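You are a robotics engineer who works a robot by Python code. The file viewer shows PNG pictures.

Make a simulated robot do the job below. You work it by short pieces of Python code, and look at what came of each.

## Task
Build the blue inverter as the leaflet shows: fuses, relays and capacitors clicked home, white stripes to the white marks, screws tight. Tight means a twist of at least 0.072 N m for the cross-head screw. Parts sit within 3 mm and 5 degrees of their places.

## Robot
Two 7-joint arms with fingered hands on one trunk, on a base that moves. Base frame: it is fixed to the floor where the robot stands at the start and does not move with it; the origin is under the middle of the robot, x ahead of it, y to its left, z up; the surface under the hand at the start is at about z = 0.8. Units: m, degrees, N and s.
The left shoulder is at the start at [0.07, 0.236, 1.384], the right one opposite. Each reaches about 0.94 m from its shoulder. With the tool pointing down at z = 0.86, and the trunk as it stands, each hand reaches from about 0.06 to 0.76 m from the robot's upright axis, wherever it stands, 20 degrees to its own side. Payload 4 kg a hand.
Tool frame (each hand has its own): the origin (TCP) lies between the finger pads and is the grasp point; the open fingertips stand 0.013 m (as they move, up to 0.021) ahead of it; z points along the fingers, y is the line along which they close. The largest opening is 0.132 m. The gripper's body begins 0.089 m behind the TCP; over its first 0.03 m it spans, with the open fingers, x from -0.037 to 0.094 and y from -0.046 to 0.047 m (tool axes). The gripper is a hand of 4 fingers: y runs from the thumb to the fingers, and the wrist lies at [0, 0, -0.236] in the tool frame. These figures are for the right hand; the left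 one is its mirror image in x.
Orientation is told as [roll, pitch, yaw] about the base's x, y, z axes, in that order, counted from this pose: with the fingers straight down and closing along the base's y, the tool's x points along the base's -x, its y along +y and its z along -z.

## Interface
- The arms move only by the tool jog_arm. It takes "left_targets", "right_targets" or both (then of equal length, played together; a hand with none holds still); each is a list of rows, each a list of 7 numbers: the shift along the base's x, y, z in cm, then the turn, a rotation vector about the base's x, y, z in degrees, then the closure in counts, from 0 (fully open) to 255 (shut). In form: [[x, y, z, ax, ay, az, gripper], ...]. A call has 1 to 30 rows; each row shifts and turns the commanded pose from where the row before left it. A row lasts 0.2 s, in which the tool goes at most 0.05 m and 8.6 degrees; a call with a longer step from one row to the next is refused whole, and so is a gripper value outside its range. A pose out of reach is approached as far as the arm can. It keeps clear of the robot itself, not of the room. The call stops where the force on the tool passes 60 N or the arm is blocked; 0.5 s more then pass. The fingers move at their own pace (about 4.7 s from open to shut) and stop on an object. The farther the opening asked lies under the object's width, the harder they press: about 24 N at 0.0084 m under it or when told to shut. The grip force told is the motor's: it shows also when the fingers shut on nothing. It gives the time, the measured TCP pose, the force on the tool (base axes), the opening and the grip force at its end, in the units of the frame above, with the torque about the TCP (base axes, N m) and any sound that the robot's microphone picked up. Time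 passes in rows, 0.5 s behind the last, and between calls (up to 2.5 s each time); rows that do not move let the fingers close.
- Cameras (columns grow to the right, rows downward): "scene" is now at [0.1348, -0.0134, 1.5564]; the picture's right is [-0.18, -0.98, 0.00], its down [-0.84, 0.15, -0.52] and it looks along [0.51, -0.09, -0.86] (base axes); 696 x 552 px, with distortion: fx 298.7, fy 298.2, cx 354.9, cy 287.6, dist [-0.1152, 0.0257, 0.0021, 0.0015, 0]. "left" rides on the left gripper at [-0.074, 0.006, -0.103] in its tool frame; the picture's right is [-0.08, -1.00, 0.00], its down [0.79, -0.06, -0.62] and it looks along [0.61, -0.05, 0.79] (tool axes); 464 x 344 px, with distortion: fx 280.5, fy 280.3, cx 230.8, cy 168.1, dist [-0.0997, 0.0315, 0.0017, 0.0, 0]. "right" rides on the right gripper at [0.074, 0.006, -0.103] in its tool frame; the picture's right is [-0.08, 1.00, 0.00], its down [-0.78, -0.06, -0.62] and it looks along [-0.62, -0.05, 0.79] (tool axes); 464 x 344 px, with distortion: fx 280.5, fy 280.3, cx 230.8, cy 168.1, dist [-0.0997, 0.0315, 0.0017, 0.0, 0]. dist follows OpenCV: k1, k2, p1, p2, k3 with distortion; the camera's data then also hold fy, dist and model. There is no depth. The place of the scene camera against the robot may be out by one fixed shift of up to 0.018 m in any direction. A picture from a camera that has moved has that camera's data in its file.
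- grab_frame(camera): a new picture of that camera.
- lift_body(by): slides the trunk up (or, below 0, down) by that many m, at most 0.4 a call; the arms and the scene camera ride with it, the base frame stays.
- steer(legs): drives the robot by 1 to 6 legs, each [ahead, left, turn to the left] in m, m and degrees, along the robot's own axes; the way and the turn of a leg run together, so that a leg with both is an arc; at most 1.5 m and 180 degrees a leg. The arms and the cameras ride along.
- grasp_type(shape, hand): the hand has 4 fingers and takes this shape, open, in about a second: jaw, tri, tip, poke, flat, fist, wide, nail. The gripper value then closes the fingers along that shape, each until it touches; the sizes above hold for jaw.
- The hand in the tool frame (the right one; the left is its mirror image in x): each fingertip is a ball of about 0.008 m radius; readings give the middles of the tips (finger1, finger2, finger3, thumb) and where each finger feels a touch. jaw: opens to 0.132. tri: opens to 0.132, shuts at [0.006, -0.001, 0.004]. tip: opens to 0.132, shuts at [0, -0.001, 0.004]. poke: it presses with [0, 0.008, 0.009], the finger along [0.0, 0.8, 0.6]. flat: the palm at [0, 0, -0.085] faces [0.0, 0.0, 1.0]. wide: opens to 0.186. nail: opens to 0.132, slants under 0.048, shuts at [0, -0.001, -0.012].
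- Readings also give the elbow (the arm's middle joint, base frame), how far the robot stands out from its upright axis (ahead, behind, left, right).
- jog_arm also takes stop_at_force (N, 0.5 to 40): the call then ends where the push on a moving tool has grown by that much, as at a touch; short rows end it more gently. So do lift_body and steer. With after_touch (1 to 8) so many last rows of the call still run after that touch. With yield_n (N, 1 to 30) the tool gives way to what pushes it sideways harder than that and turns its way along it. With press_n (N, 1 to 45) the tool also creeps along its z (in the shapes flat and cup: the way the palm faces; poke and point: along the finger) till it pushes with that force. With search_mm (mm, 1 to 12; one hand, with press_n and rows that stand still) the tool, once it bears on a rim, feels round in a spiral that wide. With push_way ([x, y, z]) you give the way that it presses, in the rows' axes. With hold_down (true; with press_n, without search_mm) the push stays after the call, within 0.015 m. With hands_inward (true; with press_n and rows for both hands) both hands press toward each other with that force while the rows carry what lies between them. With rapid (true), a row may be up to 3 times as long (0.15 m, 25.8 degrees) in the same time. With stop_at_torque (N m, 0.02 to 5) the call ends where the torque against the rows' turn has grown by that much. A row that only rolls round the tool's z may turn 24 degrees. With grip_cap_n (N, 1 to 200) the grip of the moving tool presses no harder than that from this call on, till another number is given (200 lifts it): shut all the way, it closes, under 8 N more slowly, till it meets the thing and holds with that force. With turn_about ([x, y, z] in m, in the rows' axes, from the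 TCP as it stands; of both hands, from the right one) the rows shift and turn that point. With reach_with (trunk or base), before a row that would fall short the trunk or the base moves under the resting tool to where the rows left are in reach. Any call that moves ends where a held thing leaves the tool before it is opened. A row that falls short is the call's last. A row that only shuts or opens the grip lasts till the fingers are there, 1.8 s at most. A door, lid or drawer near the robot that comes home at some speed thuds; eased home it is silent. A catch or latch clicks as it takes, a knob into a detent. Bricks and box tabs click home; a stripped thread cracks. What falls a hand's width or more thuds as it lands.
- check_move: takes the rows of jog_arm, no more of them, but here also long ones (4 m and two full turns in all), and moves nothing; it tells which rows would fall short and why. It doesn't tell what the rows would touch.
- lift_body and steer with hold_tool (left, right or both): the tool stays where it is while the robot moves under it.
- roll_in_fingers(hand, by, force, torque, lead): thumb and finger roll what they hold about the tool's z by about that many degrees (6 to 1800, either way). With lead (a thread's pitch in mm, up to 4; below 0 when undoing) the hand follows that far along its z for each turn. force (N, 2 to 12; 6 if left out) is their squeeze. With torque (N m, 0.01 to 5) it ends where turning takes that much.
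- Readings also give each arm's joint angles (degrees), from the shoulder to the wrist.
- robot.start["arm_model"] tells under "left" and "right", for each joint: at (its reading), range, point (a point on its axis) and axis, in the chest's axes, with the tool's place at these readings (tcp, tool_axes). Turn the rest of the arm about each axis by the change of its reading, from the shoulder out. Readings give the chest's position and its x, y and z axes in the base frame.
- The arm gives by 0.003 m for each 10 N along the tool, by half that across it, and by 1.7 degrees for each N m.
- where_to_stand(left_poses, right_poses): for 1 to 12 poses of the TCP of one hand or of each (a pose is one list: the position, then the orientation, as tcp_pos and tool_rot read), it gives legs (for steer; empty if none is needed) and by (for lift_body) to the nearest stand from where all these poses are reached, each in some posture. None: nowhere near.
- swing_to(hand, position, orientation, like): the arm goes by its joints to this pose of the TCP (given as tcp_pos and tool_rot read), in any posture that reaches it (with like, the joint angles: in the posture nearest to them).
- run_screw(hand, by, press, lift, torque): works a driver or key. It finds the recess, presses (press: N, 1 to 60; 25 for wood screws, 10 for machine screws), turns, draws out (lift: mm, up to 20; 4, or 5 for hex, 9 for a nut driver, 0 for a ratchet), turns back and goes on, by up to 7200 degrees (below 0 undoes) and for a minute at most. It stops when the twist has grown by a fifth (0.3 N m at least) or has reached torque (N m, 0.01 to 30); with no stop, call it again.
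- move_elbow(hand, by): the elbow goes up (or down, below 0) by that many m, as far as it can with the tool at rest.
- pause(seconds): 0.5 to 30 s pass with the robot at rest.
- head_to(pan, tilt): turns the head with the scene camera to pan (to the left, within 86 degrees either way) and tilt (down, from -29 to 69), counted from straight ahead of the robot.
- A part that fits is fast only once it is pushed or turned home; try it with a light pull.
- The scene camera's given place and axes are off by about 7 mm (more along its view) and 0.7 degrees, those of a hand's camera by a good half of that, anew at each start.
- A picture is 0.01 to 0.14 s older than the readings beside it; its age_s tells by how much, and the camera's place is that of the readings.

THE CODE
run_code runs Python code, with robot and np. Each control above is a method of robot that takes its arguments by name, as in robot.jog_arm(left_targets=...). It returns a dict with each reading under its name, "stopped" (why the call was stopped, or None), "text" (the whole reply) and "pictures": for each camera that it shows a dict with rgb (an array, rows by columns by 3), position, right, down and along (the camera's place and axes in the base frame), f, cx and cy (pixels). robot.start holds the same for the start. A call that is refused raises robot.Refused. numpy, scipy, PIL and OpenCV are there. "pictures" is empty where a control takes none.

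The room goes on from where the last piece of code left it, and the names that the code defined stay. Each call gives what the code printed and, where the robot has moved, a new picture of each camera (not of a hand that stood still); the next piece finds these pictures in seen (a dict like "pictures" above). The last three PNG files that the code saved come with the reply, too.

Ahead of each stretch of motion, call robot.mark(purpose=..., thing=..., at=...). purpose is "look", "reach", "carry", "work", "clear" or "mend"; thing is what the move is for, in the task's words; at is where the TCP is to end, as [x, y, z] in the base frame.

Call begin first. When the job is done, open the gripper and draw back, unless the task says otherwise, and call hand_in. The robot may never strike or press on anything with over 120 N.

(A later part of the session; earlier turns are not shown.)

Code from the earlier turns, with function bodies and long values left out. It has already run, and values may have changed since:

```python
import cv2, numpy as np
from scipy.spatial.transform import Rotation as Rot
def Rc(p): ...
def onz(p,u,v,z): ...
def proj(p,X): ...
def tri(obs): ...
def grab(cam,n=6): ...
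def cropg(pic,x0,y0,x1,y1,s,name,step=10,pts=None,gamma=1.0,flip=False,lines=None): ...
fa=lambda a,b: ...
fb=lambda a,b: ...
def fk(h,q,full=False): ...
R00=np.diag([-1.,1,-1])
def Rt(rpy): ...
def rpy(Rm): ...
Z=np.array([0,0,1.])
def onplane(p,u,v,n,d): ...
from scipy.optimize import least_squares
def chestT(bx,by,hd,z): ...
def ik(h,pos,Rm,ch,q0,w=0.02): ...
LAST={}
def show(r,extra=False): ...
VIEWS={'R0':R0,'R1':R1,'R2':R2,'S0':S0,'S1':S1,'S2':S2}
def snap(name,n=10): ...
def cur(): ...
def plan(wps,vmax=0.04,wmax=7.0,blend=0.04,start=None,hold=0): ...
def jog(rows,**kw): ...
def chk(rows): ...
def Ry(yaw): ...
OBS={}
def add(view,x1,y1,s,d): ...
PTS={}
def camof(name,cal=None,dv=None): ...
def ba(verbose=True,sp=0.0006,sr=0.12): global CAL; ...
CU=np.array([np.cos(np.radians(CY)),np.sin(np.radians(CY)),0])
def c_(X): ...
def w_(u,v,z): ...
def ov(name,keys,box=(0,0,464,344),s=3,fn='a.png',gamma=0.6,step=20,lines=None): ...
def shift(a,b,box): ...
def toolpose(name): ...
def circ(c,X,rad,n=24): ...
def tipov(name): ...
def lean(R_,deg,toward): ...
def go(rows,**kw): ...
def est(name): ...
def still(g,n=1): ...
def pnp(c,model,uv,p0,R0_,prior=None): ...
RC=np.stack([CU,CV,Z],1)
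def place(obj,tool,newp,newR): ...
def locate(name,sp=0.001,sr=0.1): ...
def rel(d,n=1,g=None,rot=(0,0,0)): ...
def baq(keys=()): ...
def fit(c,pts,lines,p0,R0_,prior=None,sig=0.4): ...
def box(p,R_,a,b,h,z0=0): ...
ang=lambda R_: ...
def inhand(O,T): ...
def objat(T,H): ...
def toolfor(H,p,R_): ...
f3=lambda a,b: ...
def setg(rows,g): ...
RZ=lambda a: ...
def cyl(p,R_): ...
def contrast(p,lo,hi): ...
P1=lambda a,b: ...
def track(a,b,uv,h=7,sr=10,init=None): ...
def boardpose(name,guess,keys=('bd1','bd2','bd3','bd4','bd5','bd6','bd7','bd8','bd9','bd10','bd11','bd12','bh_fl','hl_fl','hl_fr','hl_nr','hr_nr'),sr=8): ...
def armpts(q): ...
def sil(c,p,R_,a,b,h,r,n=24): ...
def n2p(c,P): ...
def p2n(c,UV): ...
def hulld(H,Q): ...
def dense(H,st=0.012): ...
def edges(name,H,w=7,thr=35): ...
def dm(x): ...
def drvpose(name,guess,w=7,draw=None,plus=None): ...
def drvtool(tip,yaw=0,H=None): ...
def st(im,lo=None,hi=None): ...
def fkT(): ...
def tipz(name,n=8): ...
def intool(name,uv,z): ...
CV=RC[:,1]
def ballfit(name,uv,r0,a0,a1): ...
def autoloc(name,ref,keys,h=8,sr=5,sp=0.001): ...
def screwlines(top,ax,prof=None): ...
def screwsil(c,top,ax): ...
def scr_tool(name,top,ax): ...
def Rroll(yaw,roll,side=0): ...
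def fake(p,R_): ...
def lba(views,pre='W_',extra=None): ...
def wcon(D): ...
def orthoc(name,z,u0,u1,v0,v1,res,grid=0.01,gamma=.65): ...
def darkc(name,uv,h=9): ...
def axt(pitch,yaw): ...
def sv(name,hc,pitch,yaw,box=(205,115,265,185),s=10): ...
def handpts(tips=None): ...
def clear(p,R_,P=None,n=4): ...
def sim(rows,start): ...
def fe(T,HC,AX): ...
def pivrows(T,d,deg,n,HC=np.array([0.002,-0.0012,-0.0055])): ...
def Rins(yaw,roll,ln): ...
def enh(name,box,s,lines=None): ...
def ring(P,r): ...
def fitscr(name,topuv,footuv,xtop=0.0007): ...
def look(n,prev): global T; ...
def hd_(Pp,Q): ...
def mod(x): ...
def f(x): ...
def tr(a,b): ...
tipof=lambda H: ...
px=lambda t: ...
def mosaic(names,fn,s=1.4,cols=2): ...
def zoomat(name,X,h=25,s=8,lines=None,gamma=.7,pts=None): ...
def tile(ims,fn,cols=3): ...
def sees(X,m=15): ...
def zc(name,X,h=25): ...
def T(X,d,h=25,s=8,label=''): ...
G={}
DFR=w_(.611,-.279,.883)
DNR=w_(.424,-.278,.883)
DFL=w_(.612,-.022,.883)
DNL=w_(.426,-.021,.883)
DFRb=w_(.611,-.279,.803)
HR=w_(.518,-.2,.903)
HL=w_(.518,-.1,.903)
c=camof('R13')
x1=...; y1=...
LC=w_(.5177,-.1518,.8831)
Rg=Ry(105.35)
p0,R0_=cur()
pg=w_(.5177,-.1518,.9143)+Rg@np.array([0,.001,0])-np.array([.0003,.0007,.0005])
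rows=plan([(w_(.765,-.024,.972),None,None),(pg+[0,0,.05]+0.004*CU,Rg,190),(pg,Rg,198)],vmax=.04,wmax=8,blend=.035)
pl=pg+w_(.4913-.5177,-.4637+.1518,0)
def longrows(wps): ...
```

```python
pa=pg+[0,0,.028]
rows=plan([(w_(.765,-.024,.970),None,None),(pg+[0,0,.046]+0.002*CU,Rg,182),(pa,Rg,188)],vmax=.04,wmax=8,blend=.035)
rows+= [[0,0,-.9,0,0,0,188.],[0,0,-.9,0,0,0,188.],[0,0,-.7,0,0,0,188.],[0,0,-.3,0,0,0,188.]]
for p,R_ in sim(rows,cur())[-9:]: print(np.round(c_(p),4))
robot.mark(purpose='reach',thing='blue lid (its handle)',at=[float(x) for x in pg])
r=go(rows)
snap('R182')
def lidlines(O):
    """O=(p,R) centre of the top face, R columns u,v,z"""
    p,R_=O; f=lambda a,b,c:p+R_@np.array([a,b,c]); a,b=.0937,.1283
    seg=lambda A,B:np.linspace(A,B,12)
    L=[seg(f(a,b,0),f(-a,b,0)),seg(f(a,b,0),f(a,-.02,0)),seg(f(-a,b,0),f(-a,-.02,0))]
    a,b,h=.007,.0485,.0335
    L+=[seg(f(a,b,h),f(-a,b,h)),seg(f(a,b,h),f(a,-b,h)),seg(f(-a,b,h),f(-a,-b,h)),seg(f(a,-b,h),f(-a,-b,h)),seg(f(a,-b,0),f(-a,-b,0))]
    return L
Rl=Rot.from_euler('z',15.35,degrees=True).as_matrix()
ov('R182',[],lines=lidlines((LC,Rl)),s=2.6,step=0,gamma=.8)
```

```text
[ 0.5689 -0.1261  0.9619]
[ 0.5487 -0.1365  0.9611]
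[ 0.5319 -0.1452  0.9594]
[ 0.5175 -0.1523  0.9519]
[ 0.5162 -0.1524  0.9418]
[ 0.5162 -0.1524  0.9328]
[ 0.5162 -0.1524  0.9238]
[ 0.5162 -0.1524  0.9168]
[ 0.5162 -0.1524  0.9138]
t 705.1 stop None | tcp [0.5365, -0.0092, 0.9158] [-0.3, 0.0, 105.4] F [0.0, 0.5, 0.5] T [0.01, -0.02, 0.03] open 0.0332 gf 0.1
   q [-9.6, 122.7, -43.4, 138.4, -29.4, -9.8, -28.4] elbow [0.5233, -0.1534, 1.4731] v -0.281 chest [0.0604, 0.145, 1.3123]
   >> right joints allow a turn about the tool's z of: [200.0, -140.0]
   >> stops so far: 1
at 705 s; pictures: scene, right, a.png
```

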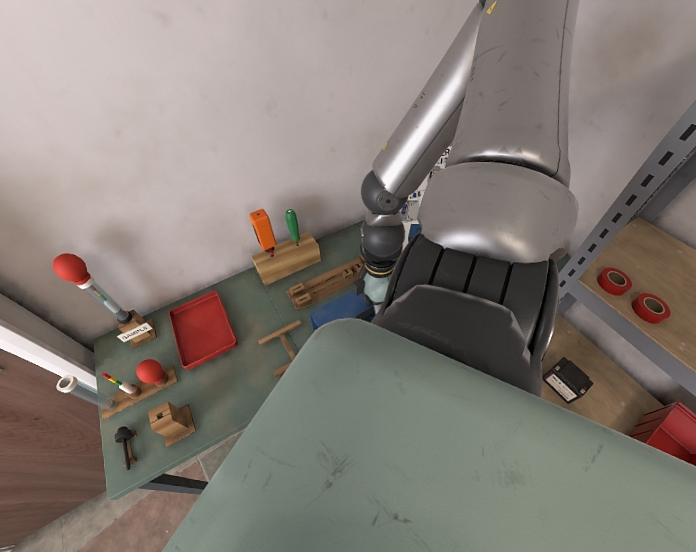

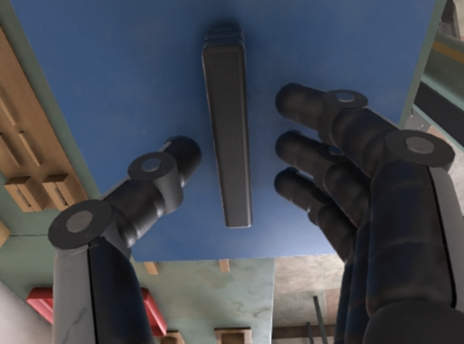

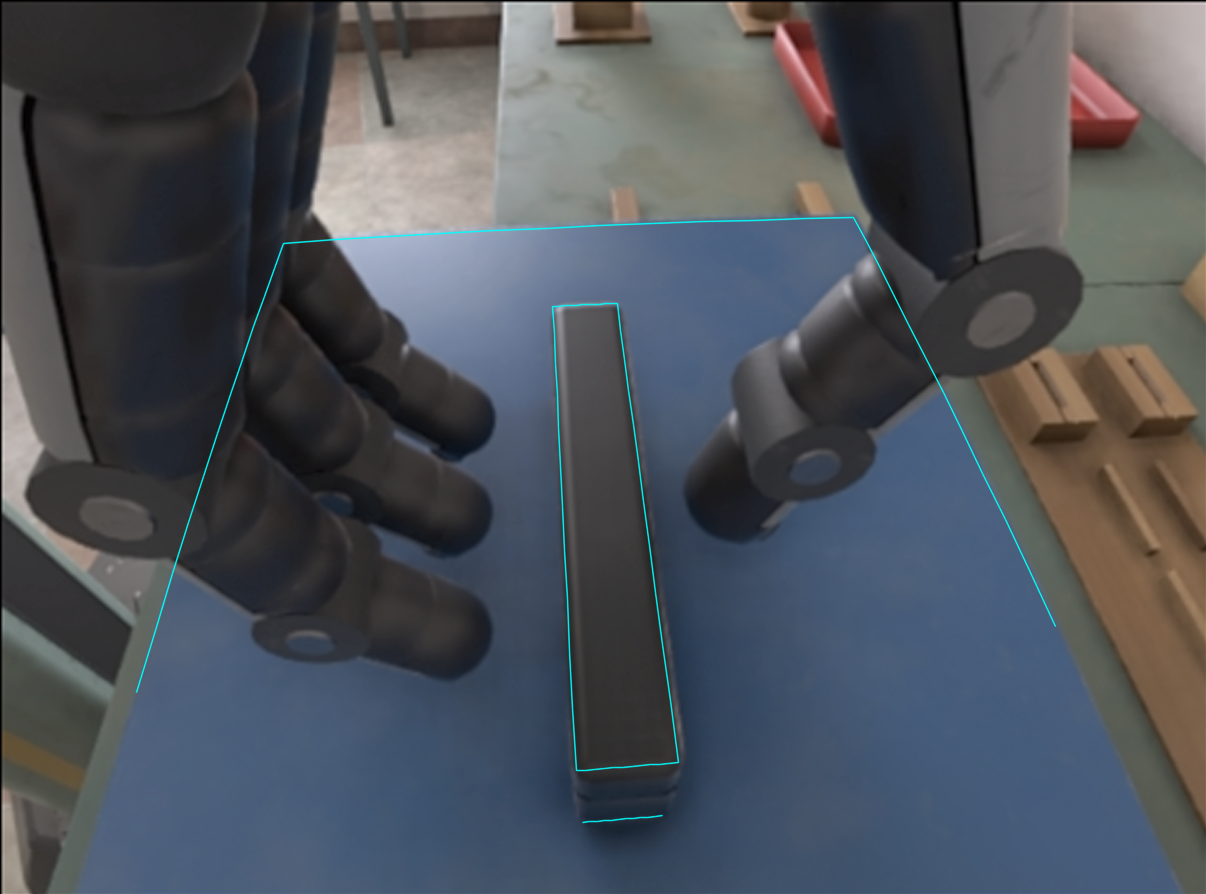

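```python
from scipy.ndimage import map_coordinates
A_,B_=.0937,.1283
EDG=[('end',np.array([-.065,B_,0]),np.array([-.04,B_,0]),6),('end',np.array([-.01,B_,0]),np.array([.012,B_,0]),5),('end',np.array([.03,B_,0]),np.array([.07,B_,0]),7),
     ('far',np.array([A_,.04,-.0003]),np.array([A_,-.055,-.0003]),14),('near',np.array([-A_,-.002,-.0003]),np.array([-A_,-.045,-.0003]),9),
     ('hn',np.array([-.007,-.04,.0325]),np.array([-.007,.04,.0325]),10),('hf',np.array([.007,-.04,.027]),np.array([.007,.04,.027]),10),('he',np.array([-.003,.048,.0335]),np.array([.003,.048,.0335]),3),
     ('hb',np.array([-.003,-.048,.001]),np.array([.003,-.048,.001]),3)]
def edgeobs(name,O,sr=4):
    c=camof(name); im=VIEWS[name]['rgb'].astype(float); ch=im[...,2]-.5*im[...,0]; out=[]
    for k,a,b,n in EDG:
        for i,x in enumerate(np.linspace(a,b,n)):
            d=(b-a)/np.linalg.norm(b-a); uv=proj(c,[O[0]+O[1]@x,O[0]+O[1]@(x+.001*d)]); t=uv[1]-uv[0]; t/=np.linalg.norm(t); nn=np.array([-t[1],t[0]])
            ss=np.arange(-sr-1,sr+1.01,.1); pr=np.mean([map_coordinates(ch,[uv[0][1]+ss*nn[1]+j*t[1],uv[0][0]+ss*nn[0]+j*t[0]],order=3,mode='nearest') for j in(-1.5,0,1.5)],0)
            g=np.abs(pr[20:]-pr[:-20]); j=np.argmax(g); out.append((k,x,uv[0]+ss[j+10]*nn,nn,g[j]))
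    return out
def fitlid(name,O,bias=None,sr=4,verbose=True,prior=(.003,1.0)):
    c=camof(name); O0=O
    for it in range(2):
        E=edgeobs(name,O,sr if it==0 else 2.5); X=np.array([e[1] for e in E]); uv=np.array([e[2] for e in E]); N=np.array([e[3] for e in E]); bs=np.zeros(len(E)) if bias is None else bias
        pose=lambda d:(O0[0]+RC@d[:3],Rot.from_rotvec(RC@d[3:]).as_matrix()@O0[1])
        res=lambda d:((proj(c,pose(d)[0]+X@pose(d)[1].T)-uv)*N).sum(1)-bs
        s=least_squares(lambda d:np.r_[res(d)/.3,d[:3]/prior[0],d[3:]/np.radians(prior[1])],np.zeros(6),x_scale=.001,loss='soft_l1'); O=pose(s.x)
    rs=res(s.x)
    if verbose:
        print(name,'lid at',np.round(c_(O[0]),4),'rot(u,v,z)',np.round(np.degrees(Rot.from_matrix(RC.T@O[1]).as_rotvec()),2),'rms %.2f'%np.sqrt(np.mean(rs**2)),{k:round(float(np.mean([r_ for r_,e in zip(rs,E) if e[0]==k])),2) for k in set(e[0] for e in E)})
        tp,tR=toolpose(name); print('   handle middle in tool',np.round(tR.T@(O[0]+O[1]@[0,0,.028]-tp)*1e3,1),'tool',np.round(c_(tp),4),'reading',np.round(c_(VIEWS[name]['tcp']),4))
    return O,rs
print(np.round(RC,3))
O182,bias=fitlid('R182',(LC,Rl))
print(LAST['right_fingertips'])
```

```text
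[[ 0.964 -0.267  0.   ]
 [ 0.267  0.964  0.   ]
 [ 0.     0.     1.   ]]
R182 lid at [ 0.5178 -0.1541  0.8845] rot(u,v,z) [ 0.81 -0.09  0.06] rms 1.07 {'far': -0.08, 'hb': 0.39, 'end': 0.03, 'hn': 1.03, 'near': 0.15, 'hf': -2.37, 'he': 0.06}
   handle middle in tool [ 1.9 -1.7  4.2] tool [ 0.516  -0.1526  0.9167] reading [ 0.5145 -0.1522  0.9158]
[[0.0231, 0.0251, 0.0062], [0.0002, 0.0247, 0.0053], [-0.023, 0.0248, 0.0054], [0.0007, -0.0261, 0.0035]]
at 705 s; pictures: none, as the robot has not moved
```

```python
E=edgeobs('R182',(LC,Rl))
cropg(VIEWS['R182'],150,10,330,275,4.2,'a.png',0,pts=[e[2] for e in E],gamma=.7,flip=True)
c=camof('R182')
for e in E:
    X=onz(c,*e[2],LC[2]+e[1][2]); print(e[0],np.round(Rl.T@(X-LC)*1e3,1),round(e[4]))
```

```text
end [-65.5 131.4   0. ] 24
end [-60.3 130.5   0. ] 27
end [-55.3 130.2   0. ] 19
end [-50.4 131.1   0. ] 33
end [-45.3 130.7   0. ] 36
end [-40.3 131.    0. ] 25
end [-10.  130.4   0. ] 24
end [ -4.5 129.8   0. ] 20
end [  1.1 131.1   0. ] 20
end [  6.6 130.8   0. ] 21
end [ 12.2 131.    0. ] 23
end [ 30.4 131.7   0. ] 16
end [ 37.1 131.4   0. ] 19
end [ 43.8 131.3   0. ] 17
end [ 50.5 131.2   0. ] 16
end [ 57.1 130.6   0. ] 17
end [ 63.9 131.    0. ] 19
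end [ 70.6 131.    0. ] 24
far [94.9 40.5 -0.3] 23
far [94.8 33.2 -0.3] 24
far [94.9 25.9 -0.3] 23
far [95.1 18.6 -0.3] 24
far [94.9 11.2 -0.3] 23
far [94.7  3.8 -0.3] 22
far [94.8 -3.5 -0.3] 21
far [ 94.9 -10.8  -0.3] 24
far [ 94.7 -18.2  -0.3] 27
far [ 94.7 -25.5  -0.3] 26
far [ 94.8 -32.8  -0.3] 27
far [ 94.6 -40.1  -0.3] 26
far [ 94.7 -47.5  -0.3] 25
far [ 94.6 -54.8  -0.3] 27
near [-94.2  -1.8  -0.3] 15
near [-94.1  -7.3  -0.3] 17
near [-94.  -12.6  -0.3] 17
near [-94.  -18.   -0.3] 18
near [-94.1 -23.4  -0.3] 20
near [-94.  -28.8  -0.3] 21
near [-94.1 -34.1  -0.3] 21
near [-94.1 -39.5  -0.3] 21
near [-94.1 -44.9  -0.3] 21
hn [ -7.4 -40.   32.5] 21
hn [ -7.5 -31.1  32.5] 18
hn [ -7.5 -22.2  32.5] 21
hn [ -7.5 -13.3  32.5] 21
hn [-7.4 -4.4 32.5] 22
hn [-7.4  4.5 32.5] 20
hn [-7.4 13.3 32.5] 20
hn [-7.5 22.2 32.5] 25
hn [-7.5 31.1 32.5] 31
hn [-7.6 40.  32.5] 33
hf [  8.2 -39.9  27. ] 25
hf [  8.3 -31.   27. ] 21
hf [  8.3 -22.1  27. ] 23
hf [  8.5 -13.2  27. ] 19
hf [ 8.4 -4.3 27. ] 20
hf [ 8.3  4.6 27. ] 21
hf [ 8.4 13.5 27. ] 24
hf [ 8.5 22.4 27. ] 31
hf [ 8.4 31.3 27. ] 35
hf [ 8.5 40.2 27. ] 38
he [-3.  47.7 33.5] 34
he [-0.  47.8 33.5] 36
he [ 3.  47.7 33.5] 36
hb [ -3.  -49.3   1. ] 2
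hb [ -0.  -49.2   1. ] 2
hb [  3.  -49.2   1. ] 2
at 705 s; pictures: a.png
```

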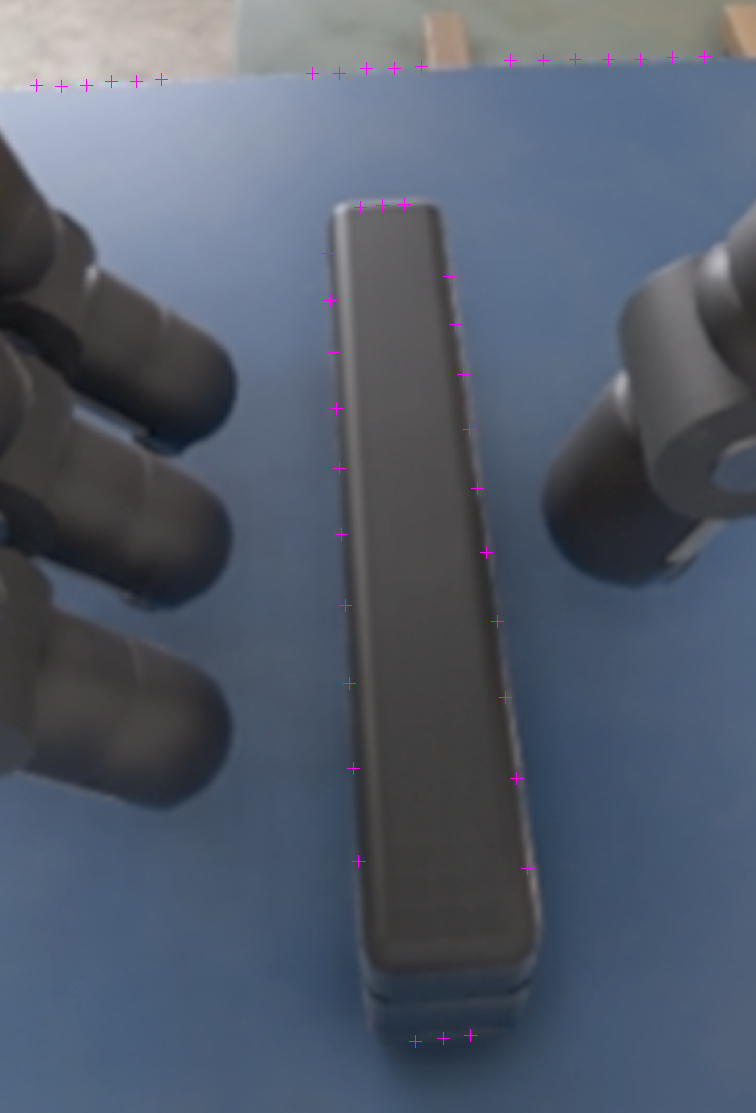

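```python
r=go(rel(w_(.0022,0.0004,-.0016),2,255)+still(255,1)+still(255,2))
print(r['right_fingertips'], r.get('right_mean force'))
snap('R183')
EDG=[('end',np.array([-.062,B_,0]),np.array([-.04,B_,0]),6),('end',np.array([-.01,B_,0]),np.array([.012,B_,0]),5),('end',np.array([.03,B_,0]),np.array([.07,B_,0]),7),
     ('far',np.array([A_,.035,-.0003]),np.array([A_,-.055,-.0003]),14),('near',np.array([-A_,-.002,-.0003]),np.array([-A_,-.045,-.0003]),9),
     ('hn',np.array([-.0076,-.044,.0325]),np.array([-.0076,-.038,.0325]),3),('hf',np.array([.0076,-.044,.032]),np.array([.0076,-.02,.032]),5),
     ('hn',np.array([-.0076,.038,.0325]),np.array([-.0076,.044,.0325]),3),('hf',np.array([.0076,.025,.032]),np.array([.0076,.044,.032]),4),('he',np.array([-.003,.047,.0335]),np.array([.003,.047,.0335]),3)]
O182,bias=fitlid('R182',(LC,Rl),prior=(.003,.2))
O183,_=fitlid('R183',O182,bias,prior=(.003,.5))
ov('R183',[],lines=lidlines(O183),s=2.6,step=0,gamma=.8)
```

```text
t 706.6 stop None | tcp [0.539, -0.0103, 0.9143] [-0.3, 0.0, 105.4] F [-2.8, -1.3, 0.5] T [-0.01, 0.01, 0.01] open 0.0102 gf 23.8
   q [-9.9, 122.3, -42.9, 137.9, -29.7, -9.6, -28.4] elbow [0.5251, -0.1553, 1.4739] v -0.283 chest [0.0601, 0.1449, 1.3123]
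   >> right_mean force: [-0.67, -0.32, 0.12]
   >> right_touch: [[0.0231, 0.0082, 0.0056], [-0.0001, 0.0082, 0.0044], [-0.0223, 0.0081, 0.006], [-0.0004, -0.0084, 0.0043]]
   >> right joints allow a turn about the tool's z of: [200.0, -140.0]
   >> stops so far: 1
[[0.0232, 0.0128, 0.0062], [0.0008, 0.0144, 0.0058], [-0.0229, 0.0127, 0.0057], [-0.0001, -0.0154, 0.0038]] [-0.67, -0.32, 0.12]
R182 lid at [ 0.5178 -0.1525  0.8842] rot(u,v,z) [ 0.43 -0.11 -0.12] rms 0.22 {'far': -0.01, 'end': 0.04, 'hn': -0.19, 'near': -0.01, 'hf': 0.1, 'he': -0.1}
   handle middle in tool [ 0.1 -1.8  4.4] tool [ 0.516  -0.1526  0.9167] reading [ 0.5145 -0.1522  0.9158]
R183 lid at [ 0.5171 -0.1536  0.8842] rot(u,v,z) [ 0.38 -0.08 -0.13] rms 0.18 {'far': 0.01, 'end': -0.01, 'hn': -0.02, 'near': -0.01, 'hf': 0.03, 'he': 0.04}
   handle middle in tool [0.3 0.  2.6] tool [ 0.517  -0.1535  0.9148] reading [ 0.5166 -0.154   0.9143]
at 707 s; pictures: scene, right, a.png
```

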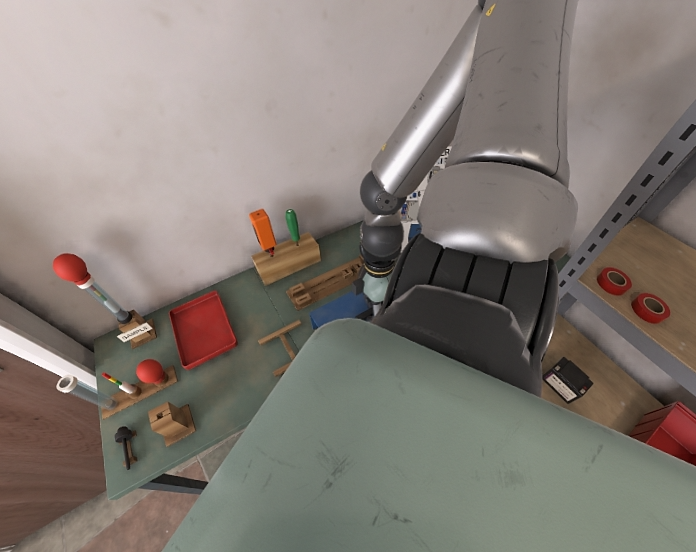

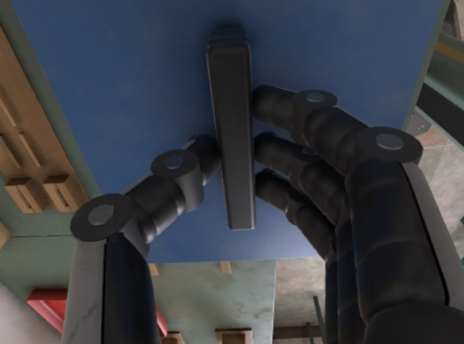

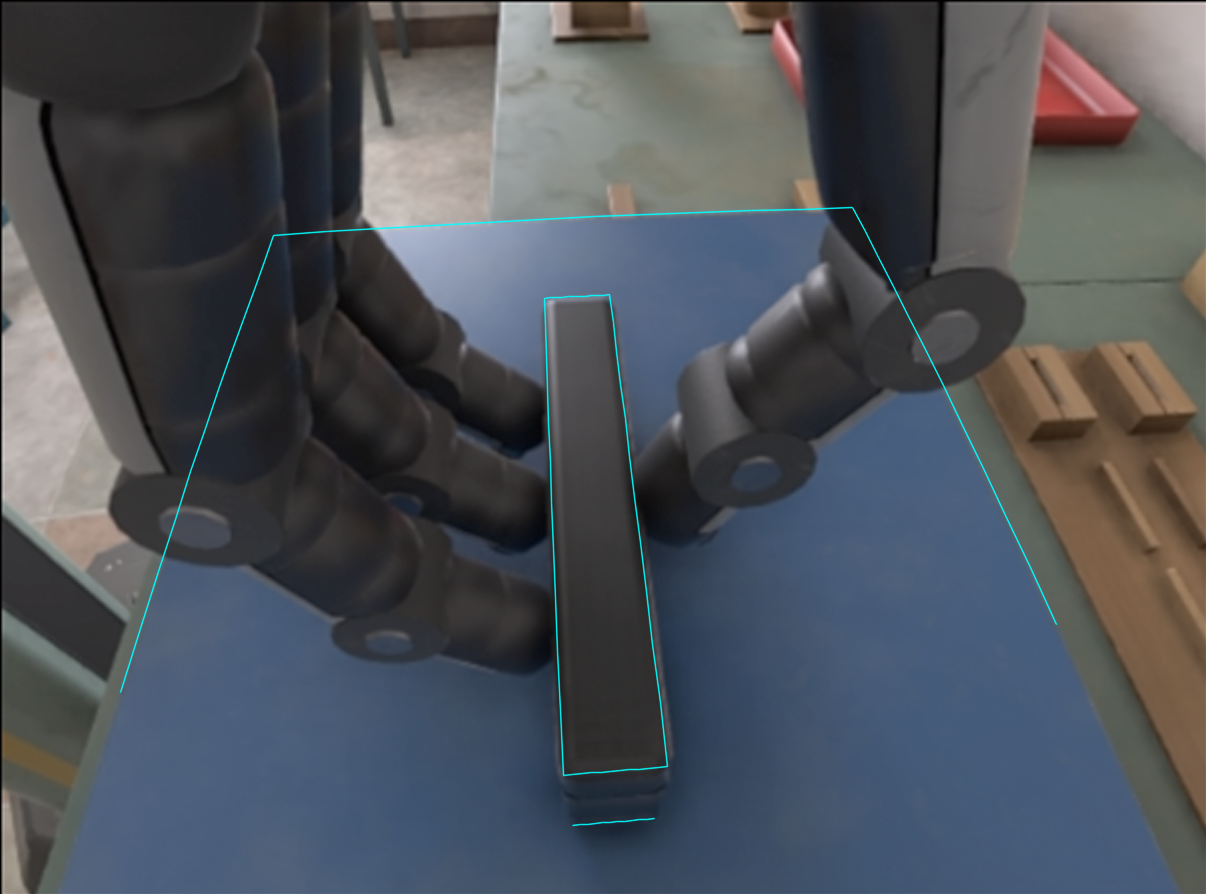

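```python
pend=w_(.4913,-.4637,.9265)
robot.mark(purpose='carry',thing='blue lid',at=[float(x) for x in pend])
r=robot.lift_body(by=0.12); show(r); print(r['right_fingertips'])
snap('R184')
def carryO(O,a,b):
    pa,Ra=toolpose(a); pb,Rb=toolpose(b); return pb+Rb@Ra.T@(O[0]-pa),Rb@Ra.T@O[1]
O184,_=fitlid('R184',carryO(O183,'R183','R184'),bias,sr=8,prior=(.003,3))
ov('R184',[],lines=lidlines(O184),s=2.6,step=0,gamma=.8)
```

```text
t 708.5 stop None | tcp [0.5405, -0.0103, 1.0329] [-0.2, -0.1, 105.3] F [0.2, 0.3, -7.0] T [-0.01, 0.02, 0.01] open 0.0097 gf 24.2
   q [-10.7, 122.6, -42.8, 137.8, -28.9, -9.7, -28.5] elbow [0.5247, -0.1521, 1.5935] v -0.280 chest [0.0606, 0.1453, 1.4331]
   >> right_touch: [[0.0225, 0.008, 0.0061], [0.0, 0.0078, 0.0047], [-0.0231, 0.0081, 0.0065], [0.0003, -0.0075, 0.0041]]
   >> stops so far: 1
[[0.0232, 0.0128, 0.0062], [-0.0002, 0.0134, 0.0051], [-0.0229, 0.0127, 0.0057], [0.0002, -0.0156, 0.0029]]
R184 lid at [ 0.5202 -0.1546  1.003 ] rot(u,v,z) [ 0.37 -1.59 -0.1 ] rms 0.46 {'far': 0.06, 'end': 0.08, 'hn': -0.01, 'near': -0.04, 'hf': 0.06, 'he': 0.08}
   handle middle in tool [0.4 0.  2.8] tool [ 0.5194 -0.1543  1.0337] reading [ 0.5181 -0.1544  1.0329]
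at 709 s; pictures: scene, right, left, a.png
```

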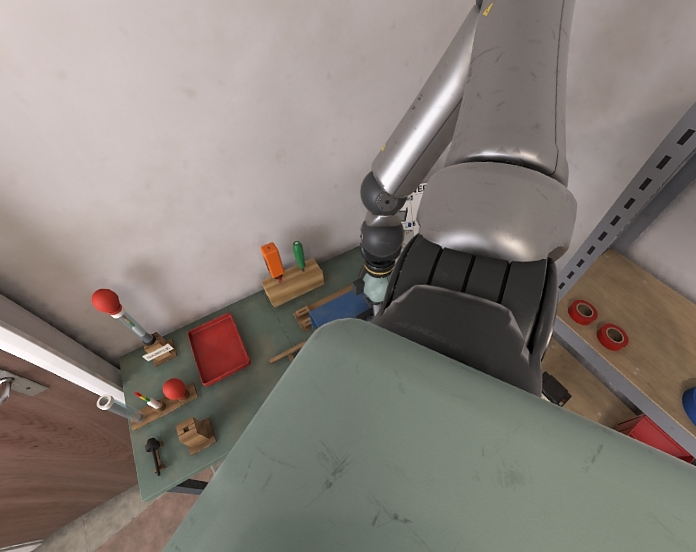

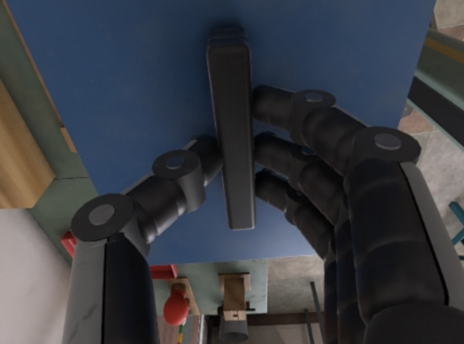

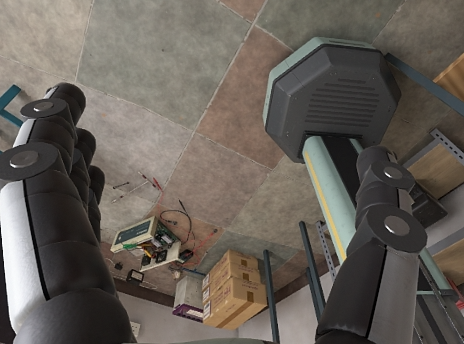

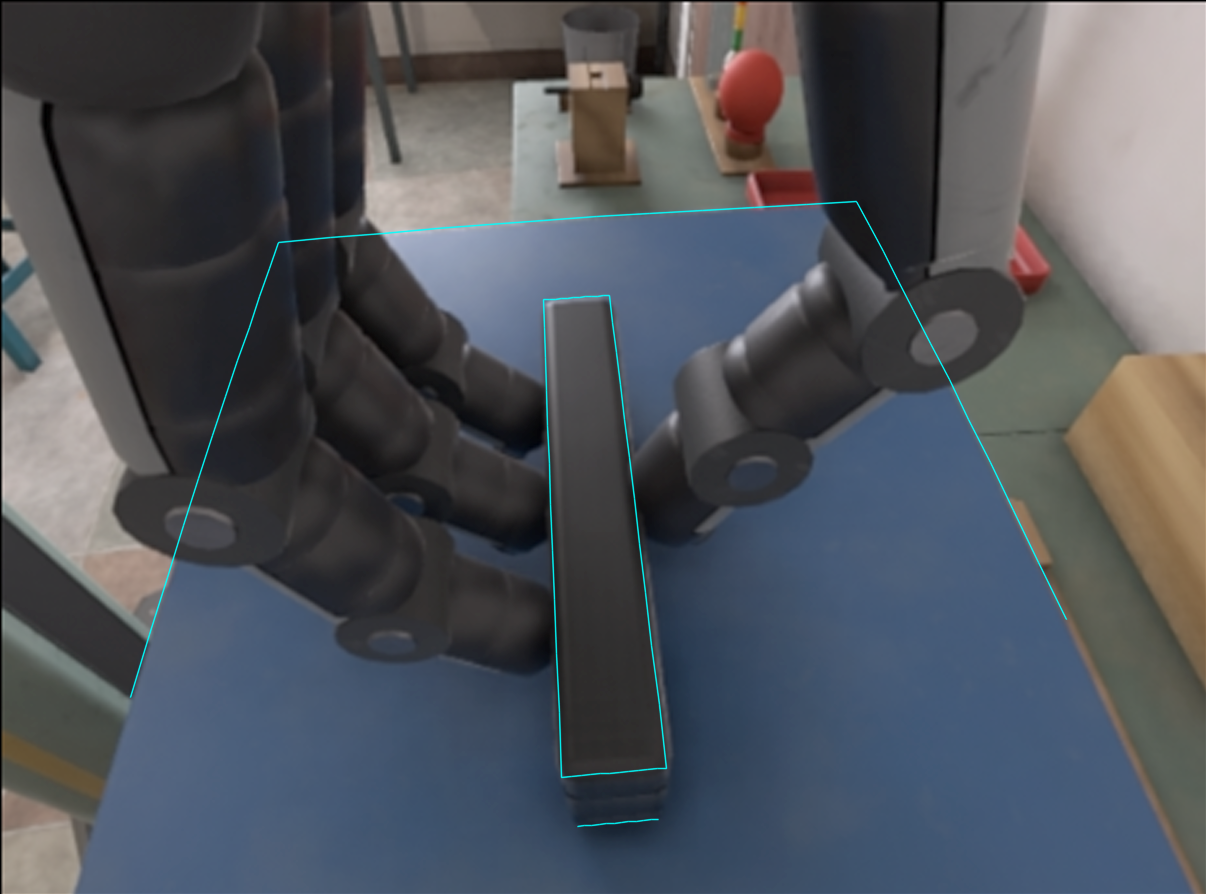

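```python
p0,R0_=cur()
d=w_(.4913-.5189,-.4637+.1541,-.008)
R1_=Rot.from_rotvec(np.radians(1.5)*CV+np.radians(.1)*Z).as_matrix()@R0_
rows=plan([(p0+d,R1_,255)],vmax=.025,hold=2)
# soften start and end
n=20; w=np.sin(np.linspace(0,np.pi,n+2)[1:-1]); w/=w.sum(); rv=np.degrees(Rot.from_matrix(R1_@R0_.T).as_rotvec()); wz=np.r_[np.zeros(n-6),np.ones(6)/6]
rows=[[float(d[0]*100*a),float(d[1]*100*a),float(d[2]*100*b),*map(float,rv*a),255.] for a,b in zip(w,wz)]+still(255,2)
r=go(rows); print(r.get('right_fingertips'))
if not r['stopped']:
    snap('R185')
    O185,_=fitlid('R185',carryO(O184,'R184','R185'),bias,sr=7,prior=(.003,3))
    ov('R185',[],lines=lidlines(O185),s=2.6,step=0,gamma=.8)
```

```text
t 713.6 stop None | tcp [0.5953, -0.3157, 1.0243] [1.0, 0.1, 105.5] F [0.4, -0.6, -6.8] T [0.04, 0.03, 0.02] open 0.0097 gf 23.9
   q [-1.3, 121.4, -91.6, 100.6, 1.9, 21.1, -60.6] elbow [0.4985, -0.1935, 1.5881] v -0.314 chest [0.0604, 0.1431, 1.4316]
   >> right_mean force: [-0.07, -0.03, -6.12]
   >> right_touch: [[0.0229, 0.0067, 0.0059], [0.0004, 0.0062, 0.0049], [-0.0226, 0.0069, 0.005], [0.0001, -0.008, 0.0042]]
   >> right joints allow a turn about the tool's z of: [260.0, -130.0]
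   >> stops so far: 1
[[0.0232, 0.0128, 0.0062], [-0.0002, 0.0134, 0.0051], [-0.0229, 0.0127, 0.0057], [0.0002, -0.0156, 0.0029]]
R185 lid at [ 0.4894 -0.4615  0.9946] rot(u,v,z) [ 0.49 -0.82  0.04] rms 0.71 {'far': 0.17, 'end': 0.18, 'hn': 0.01, 'near': -0.36, 'hf': 0.07, 'he': -0.1}
   handle middle in tool [-0.1 -0.1  3. ] tool [ 0.489  -0.4618  1.0257] reading [ 0.4893 -0.4633  1.0243]
at 714 s; pictures: scene, right, a.png
```

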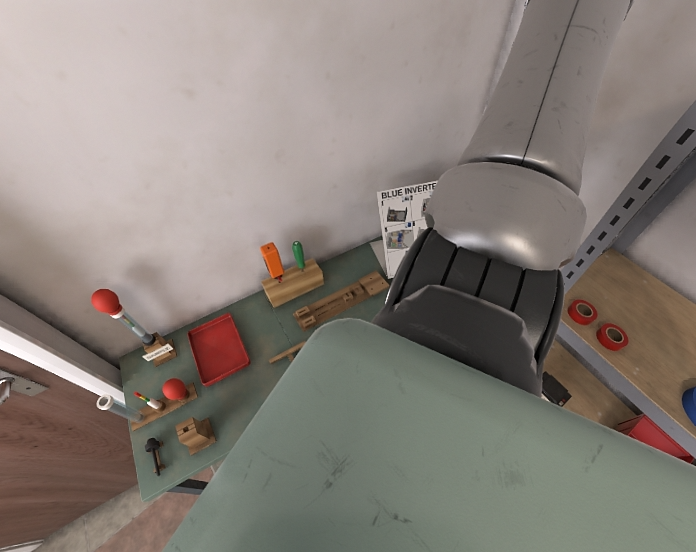

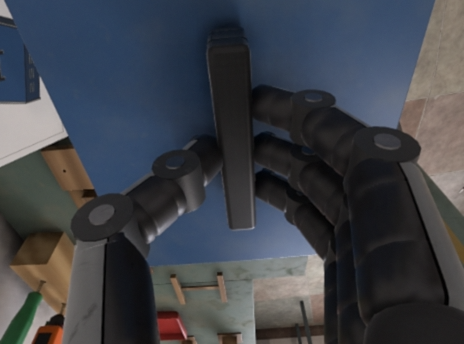

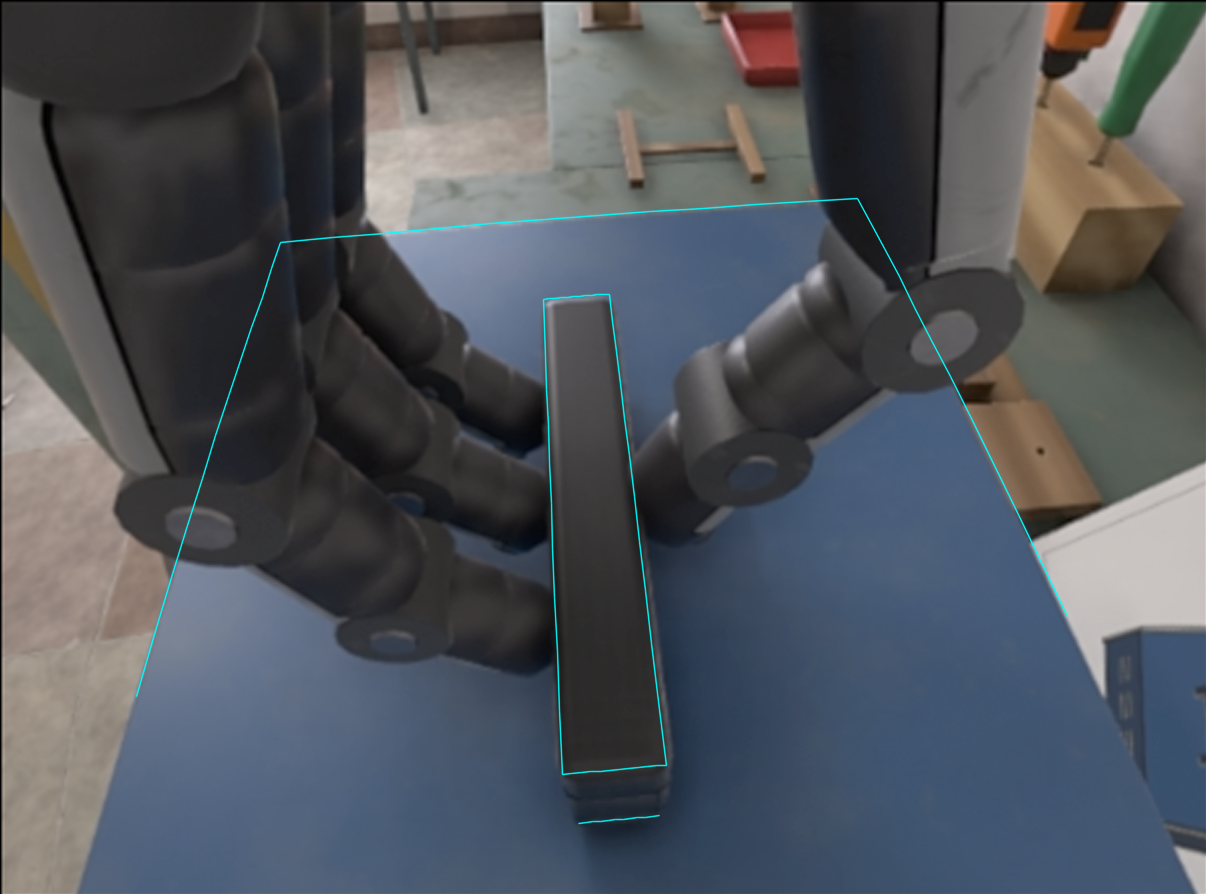

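```python
ks=['blk_fl','blk_fr','db_frb','db_frt','db_nrb','db_nrt','gh','leaf_bl','scr1','scr2','scr3','hole1','hole2','hole3']
for k in ks: print(k,np.round(c_(PTS[k]),4),np.round(proj(camof('R185'),PTS[k])[0],1),[v for v,kk in OBS if kk==k])
ov('R185',ks,box=(0,120,110,200),s=10,step=0,fn='a.png',gamma=.8)
ov('R185',ks,box=(0,215,110,315),s=10,step=0,fn='b.png',gamma=.8)
```

```text
blk_fl [ 0.7656 -0.2692  0.812 ] [ 62.6 189.4] ['R0', 'R2', 'R3', 'R4', 'R5', 'R6', 'R7', 'R32', 'R34', 'R68', 'R69', 'R87', 'R119', 'R120', 'R131', 'R135', 'R136', 'R140', 'R142', 'R144', 'R147', 'R148']
blk_fr [ 0.7655 -0.3442  0.8124] [ 39.5 150.3] ['R0', 'R2', 'R4', 'R5', 'R32', 'R33', 'R34', 'R66', 'R77', 'R93', 'R94', 'R97', 'R102', 'R104', 'R107', 'R135', 'R136', 'R140', 'R142', 'R147', 'R148']
db_frb [ 0.8908 -0.1611  0.8019] [ 29.3 232.3] ['R7', 'R6', 'R8']
db_frt [ 0.8908 -0.1619  0.8714] [  7.9 264.3] ['R7', 'R6', 'R8']
db_nrb [ 0.8215 -0.1604  0.8005] [ 63.6 230.2] ['R7', 'R6', 'R8', 'R3']
db_nrt [ 0.8212 -0.1607  0.8703] [ 46.1 262.9] ['R7', 'R6', 'R8', 'R3']
gh [ 0.8564 -0.1081  0.8707] [ 42.5 280.3] ['R7', 'R6', 'R8', 'R3']
leaf_bl [ 0.7164 -0.3605  0.805 ] [ 69.3 134.4] ['R0', 'R2', 'R4', 'R5']
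scr1 [ 0.7057 -0.2837  0.8186] [ 93.5 182.7] ['R0', 'R2', 'R3', 'R4', 'R5', 'R6', 'R7', 'R32', 'R33', 'R66']
scr2 [ 0.7457 -0.3071  0.8191] [ 61.7 172.7] ['R0', 'R2', 'R3', 'R4', 'R5', 'R6', 'R7', 'R8', 'R32', 'R33', 'R68', 'R77']
scr3 [ 0.7054 -0.3298  0.8188] [ 81.4 157.8] ['R0', 'R2', 'R4', 'R5', 'R7', 'R32', 'R33', 'R66', 'R77', 'R78', 'R81', 'R87']
hole1 [ 0.7056 -0.2836  0.8123] [ 95.1 179.9] ['R93', 'R94', 'R97', 'R104', 'R107', 'R108', 'R109', 'R111', 'R119', 'R131', 'R132', 'R133', 'R136', 'R137', 'R138', 'R139', 'R140', 'R142', 'R143', 'R144', 'R145', 'R146', 'R147', 'R148']
hole2 [ 0.7455 -0.3071  0.8123] [ 63.9 169.7] ['R135', 'R136', 'R137', 'R138', 'R139', 'R140', 'R142', 'R143']
hole3 [ 0.7056 -0.3298  0.8123] [ 83.1 155.1] ['R108', 'R119', 'R120', 'R131', 'R132', 'R133', 'R134', 'R135', 'R136', 'R137', 'R138', 'R139', 'R140', 'R142', 'R143', 'R144', 'R145', 'R146', 'R147']
at 714 s; pictures: a.png, b.png
```

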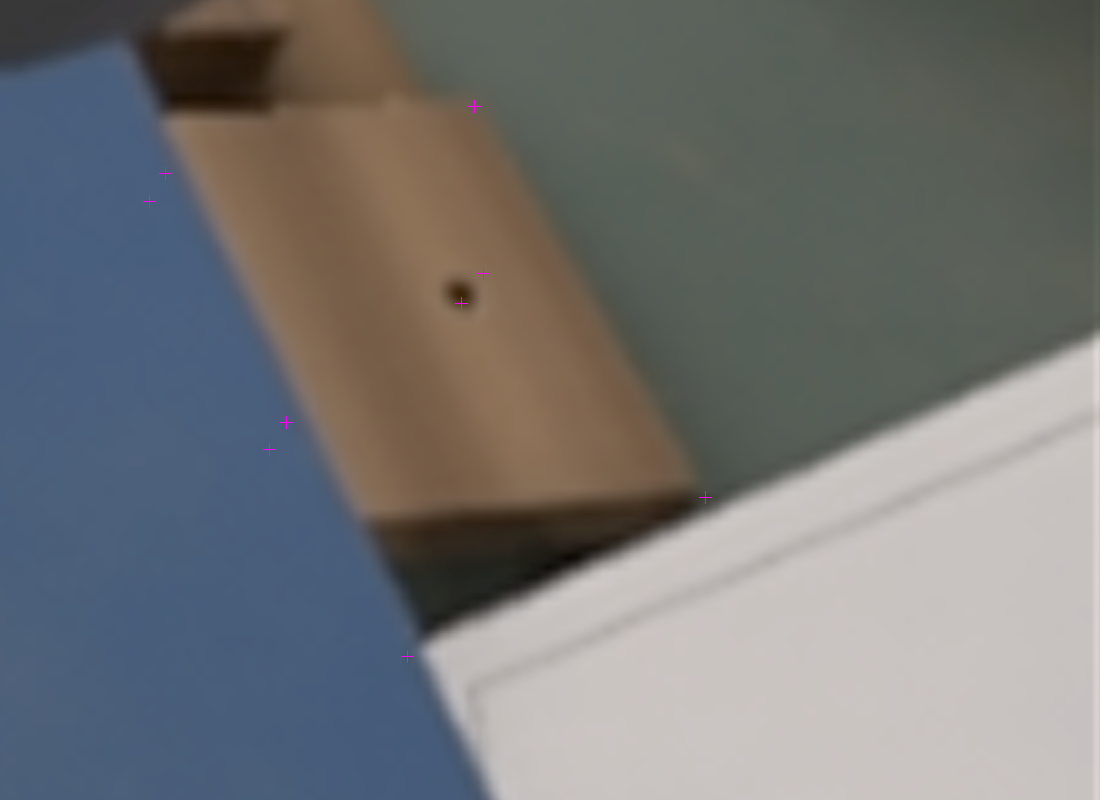

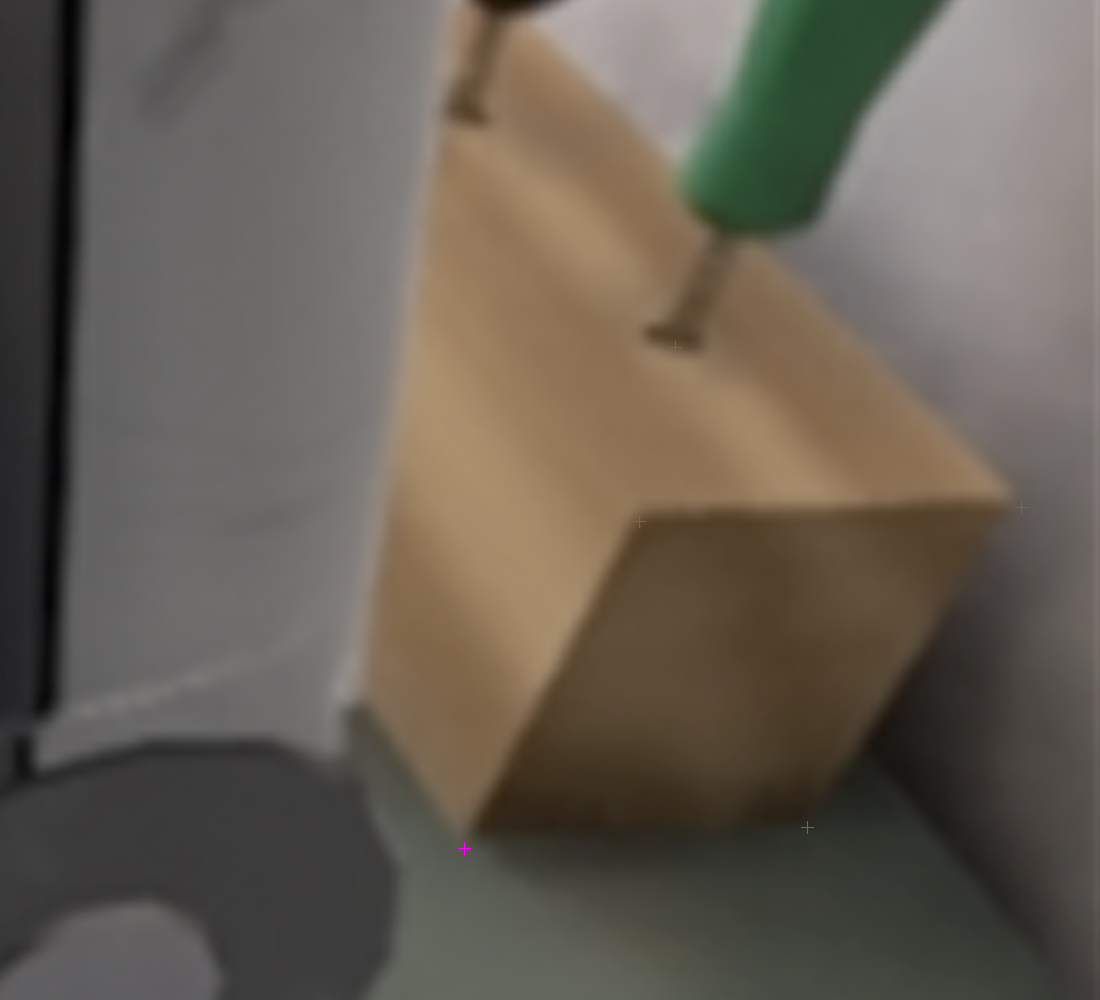

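```python
rows=rel(w_(.0003,-.0007,-.008),2,255)+rel([0,0,-.018],5,255)+still(255,2)
r=go(rows,stop_at_force=4)
snap('R186')
O186,_=fitlid('R186',carryO(O185,'R185','R186'),bias,sr=7,prior=(.003,3))
ov('R186',[],lines=lidlines(O186),s=2.2,step=0,gamma=.8)
```

```text
t 715.4 stop stopped in row 6 (right hand): the force on the tool changed by as much as was asked; the commanded pose now lies on the row's line, as far along as the tool got | tcp [0.5977, -0.3156, 1.01] [1.0, 0.1, 105.5] F [0.3, 0.1, -6.1] T [-0.01, 0.01, -0.02] open 0.0097 gf 24.5
   q [-1.4, 119.1, -91.4, 99.0, 1.8, 20.5, -60.6] elbow [0.5002, -0.1996, 1.5755] v -0.320 chest [0.0605, 0.1435, 1.4316]
   >> right_touch: [[0.0226, 0.0068, 0.0063], [0.0008, 0.0067, 0.005], [-0.0237, 0.0073, 0.0061], [0.0002, -0.009, 0.0038]]
   >> right joints allow a turn about the tool's z of: [260.0, -130.0]
   >> stops so far: 1
   >> stopped in row 6 (right hand): the force on the tool changed by as much as was asked; the commanded pose now lies on the row's line, as far along as the tool got
R186 lid at [ 0.4919 -0.4635  0.9798] rot(u,v,z) [ 0.02 -0.74  0.13] rms 0.64 {'far': 0.07, 'end': 0.15, 'hn': -0.01, 'near': -0.47, 'hf': 0.06, 'he': -0.1}
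   handle middle in tool [ 0.  -0.1  3. ] tool [ 0.4915 -0.4635  1.0109] reading [ 0.4916 -0.4639  1.01  ]
at 715 s; pictures: scene, right, a.png
```

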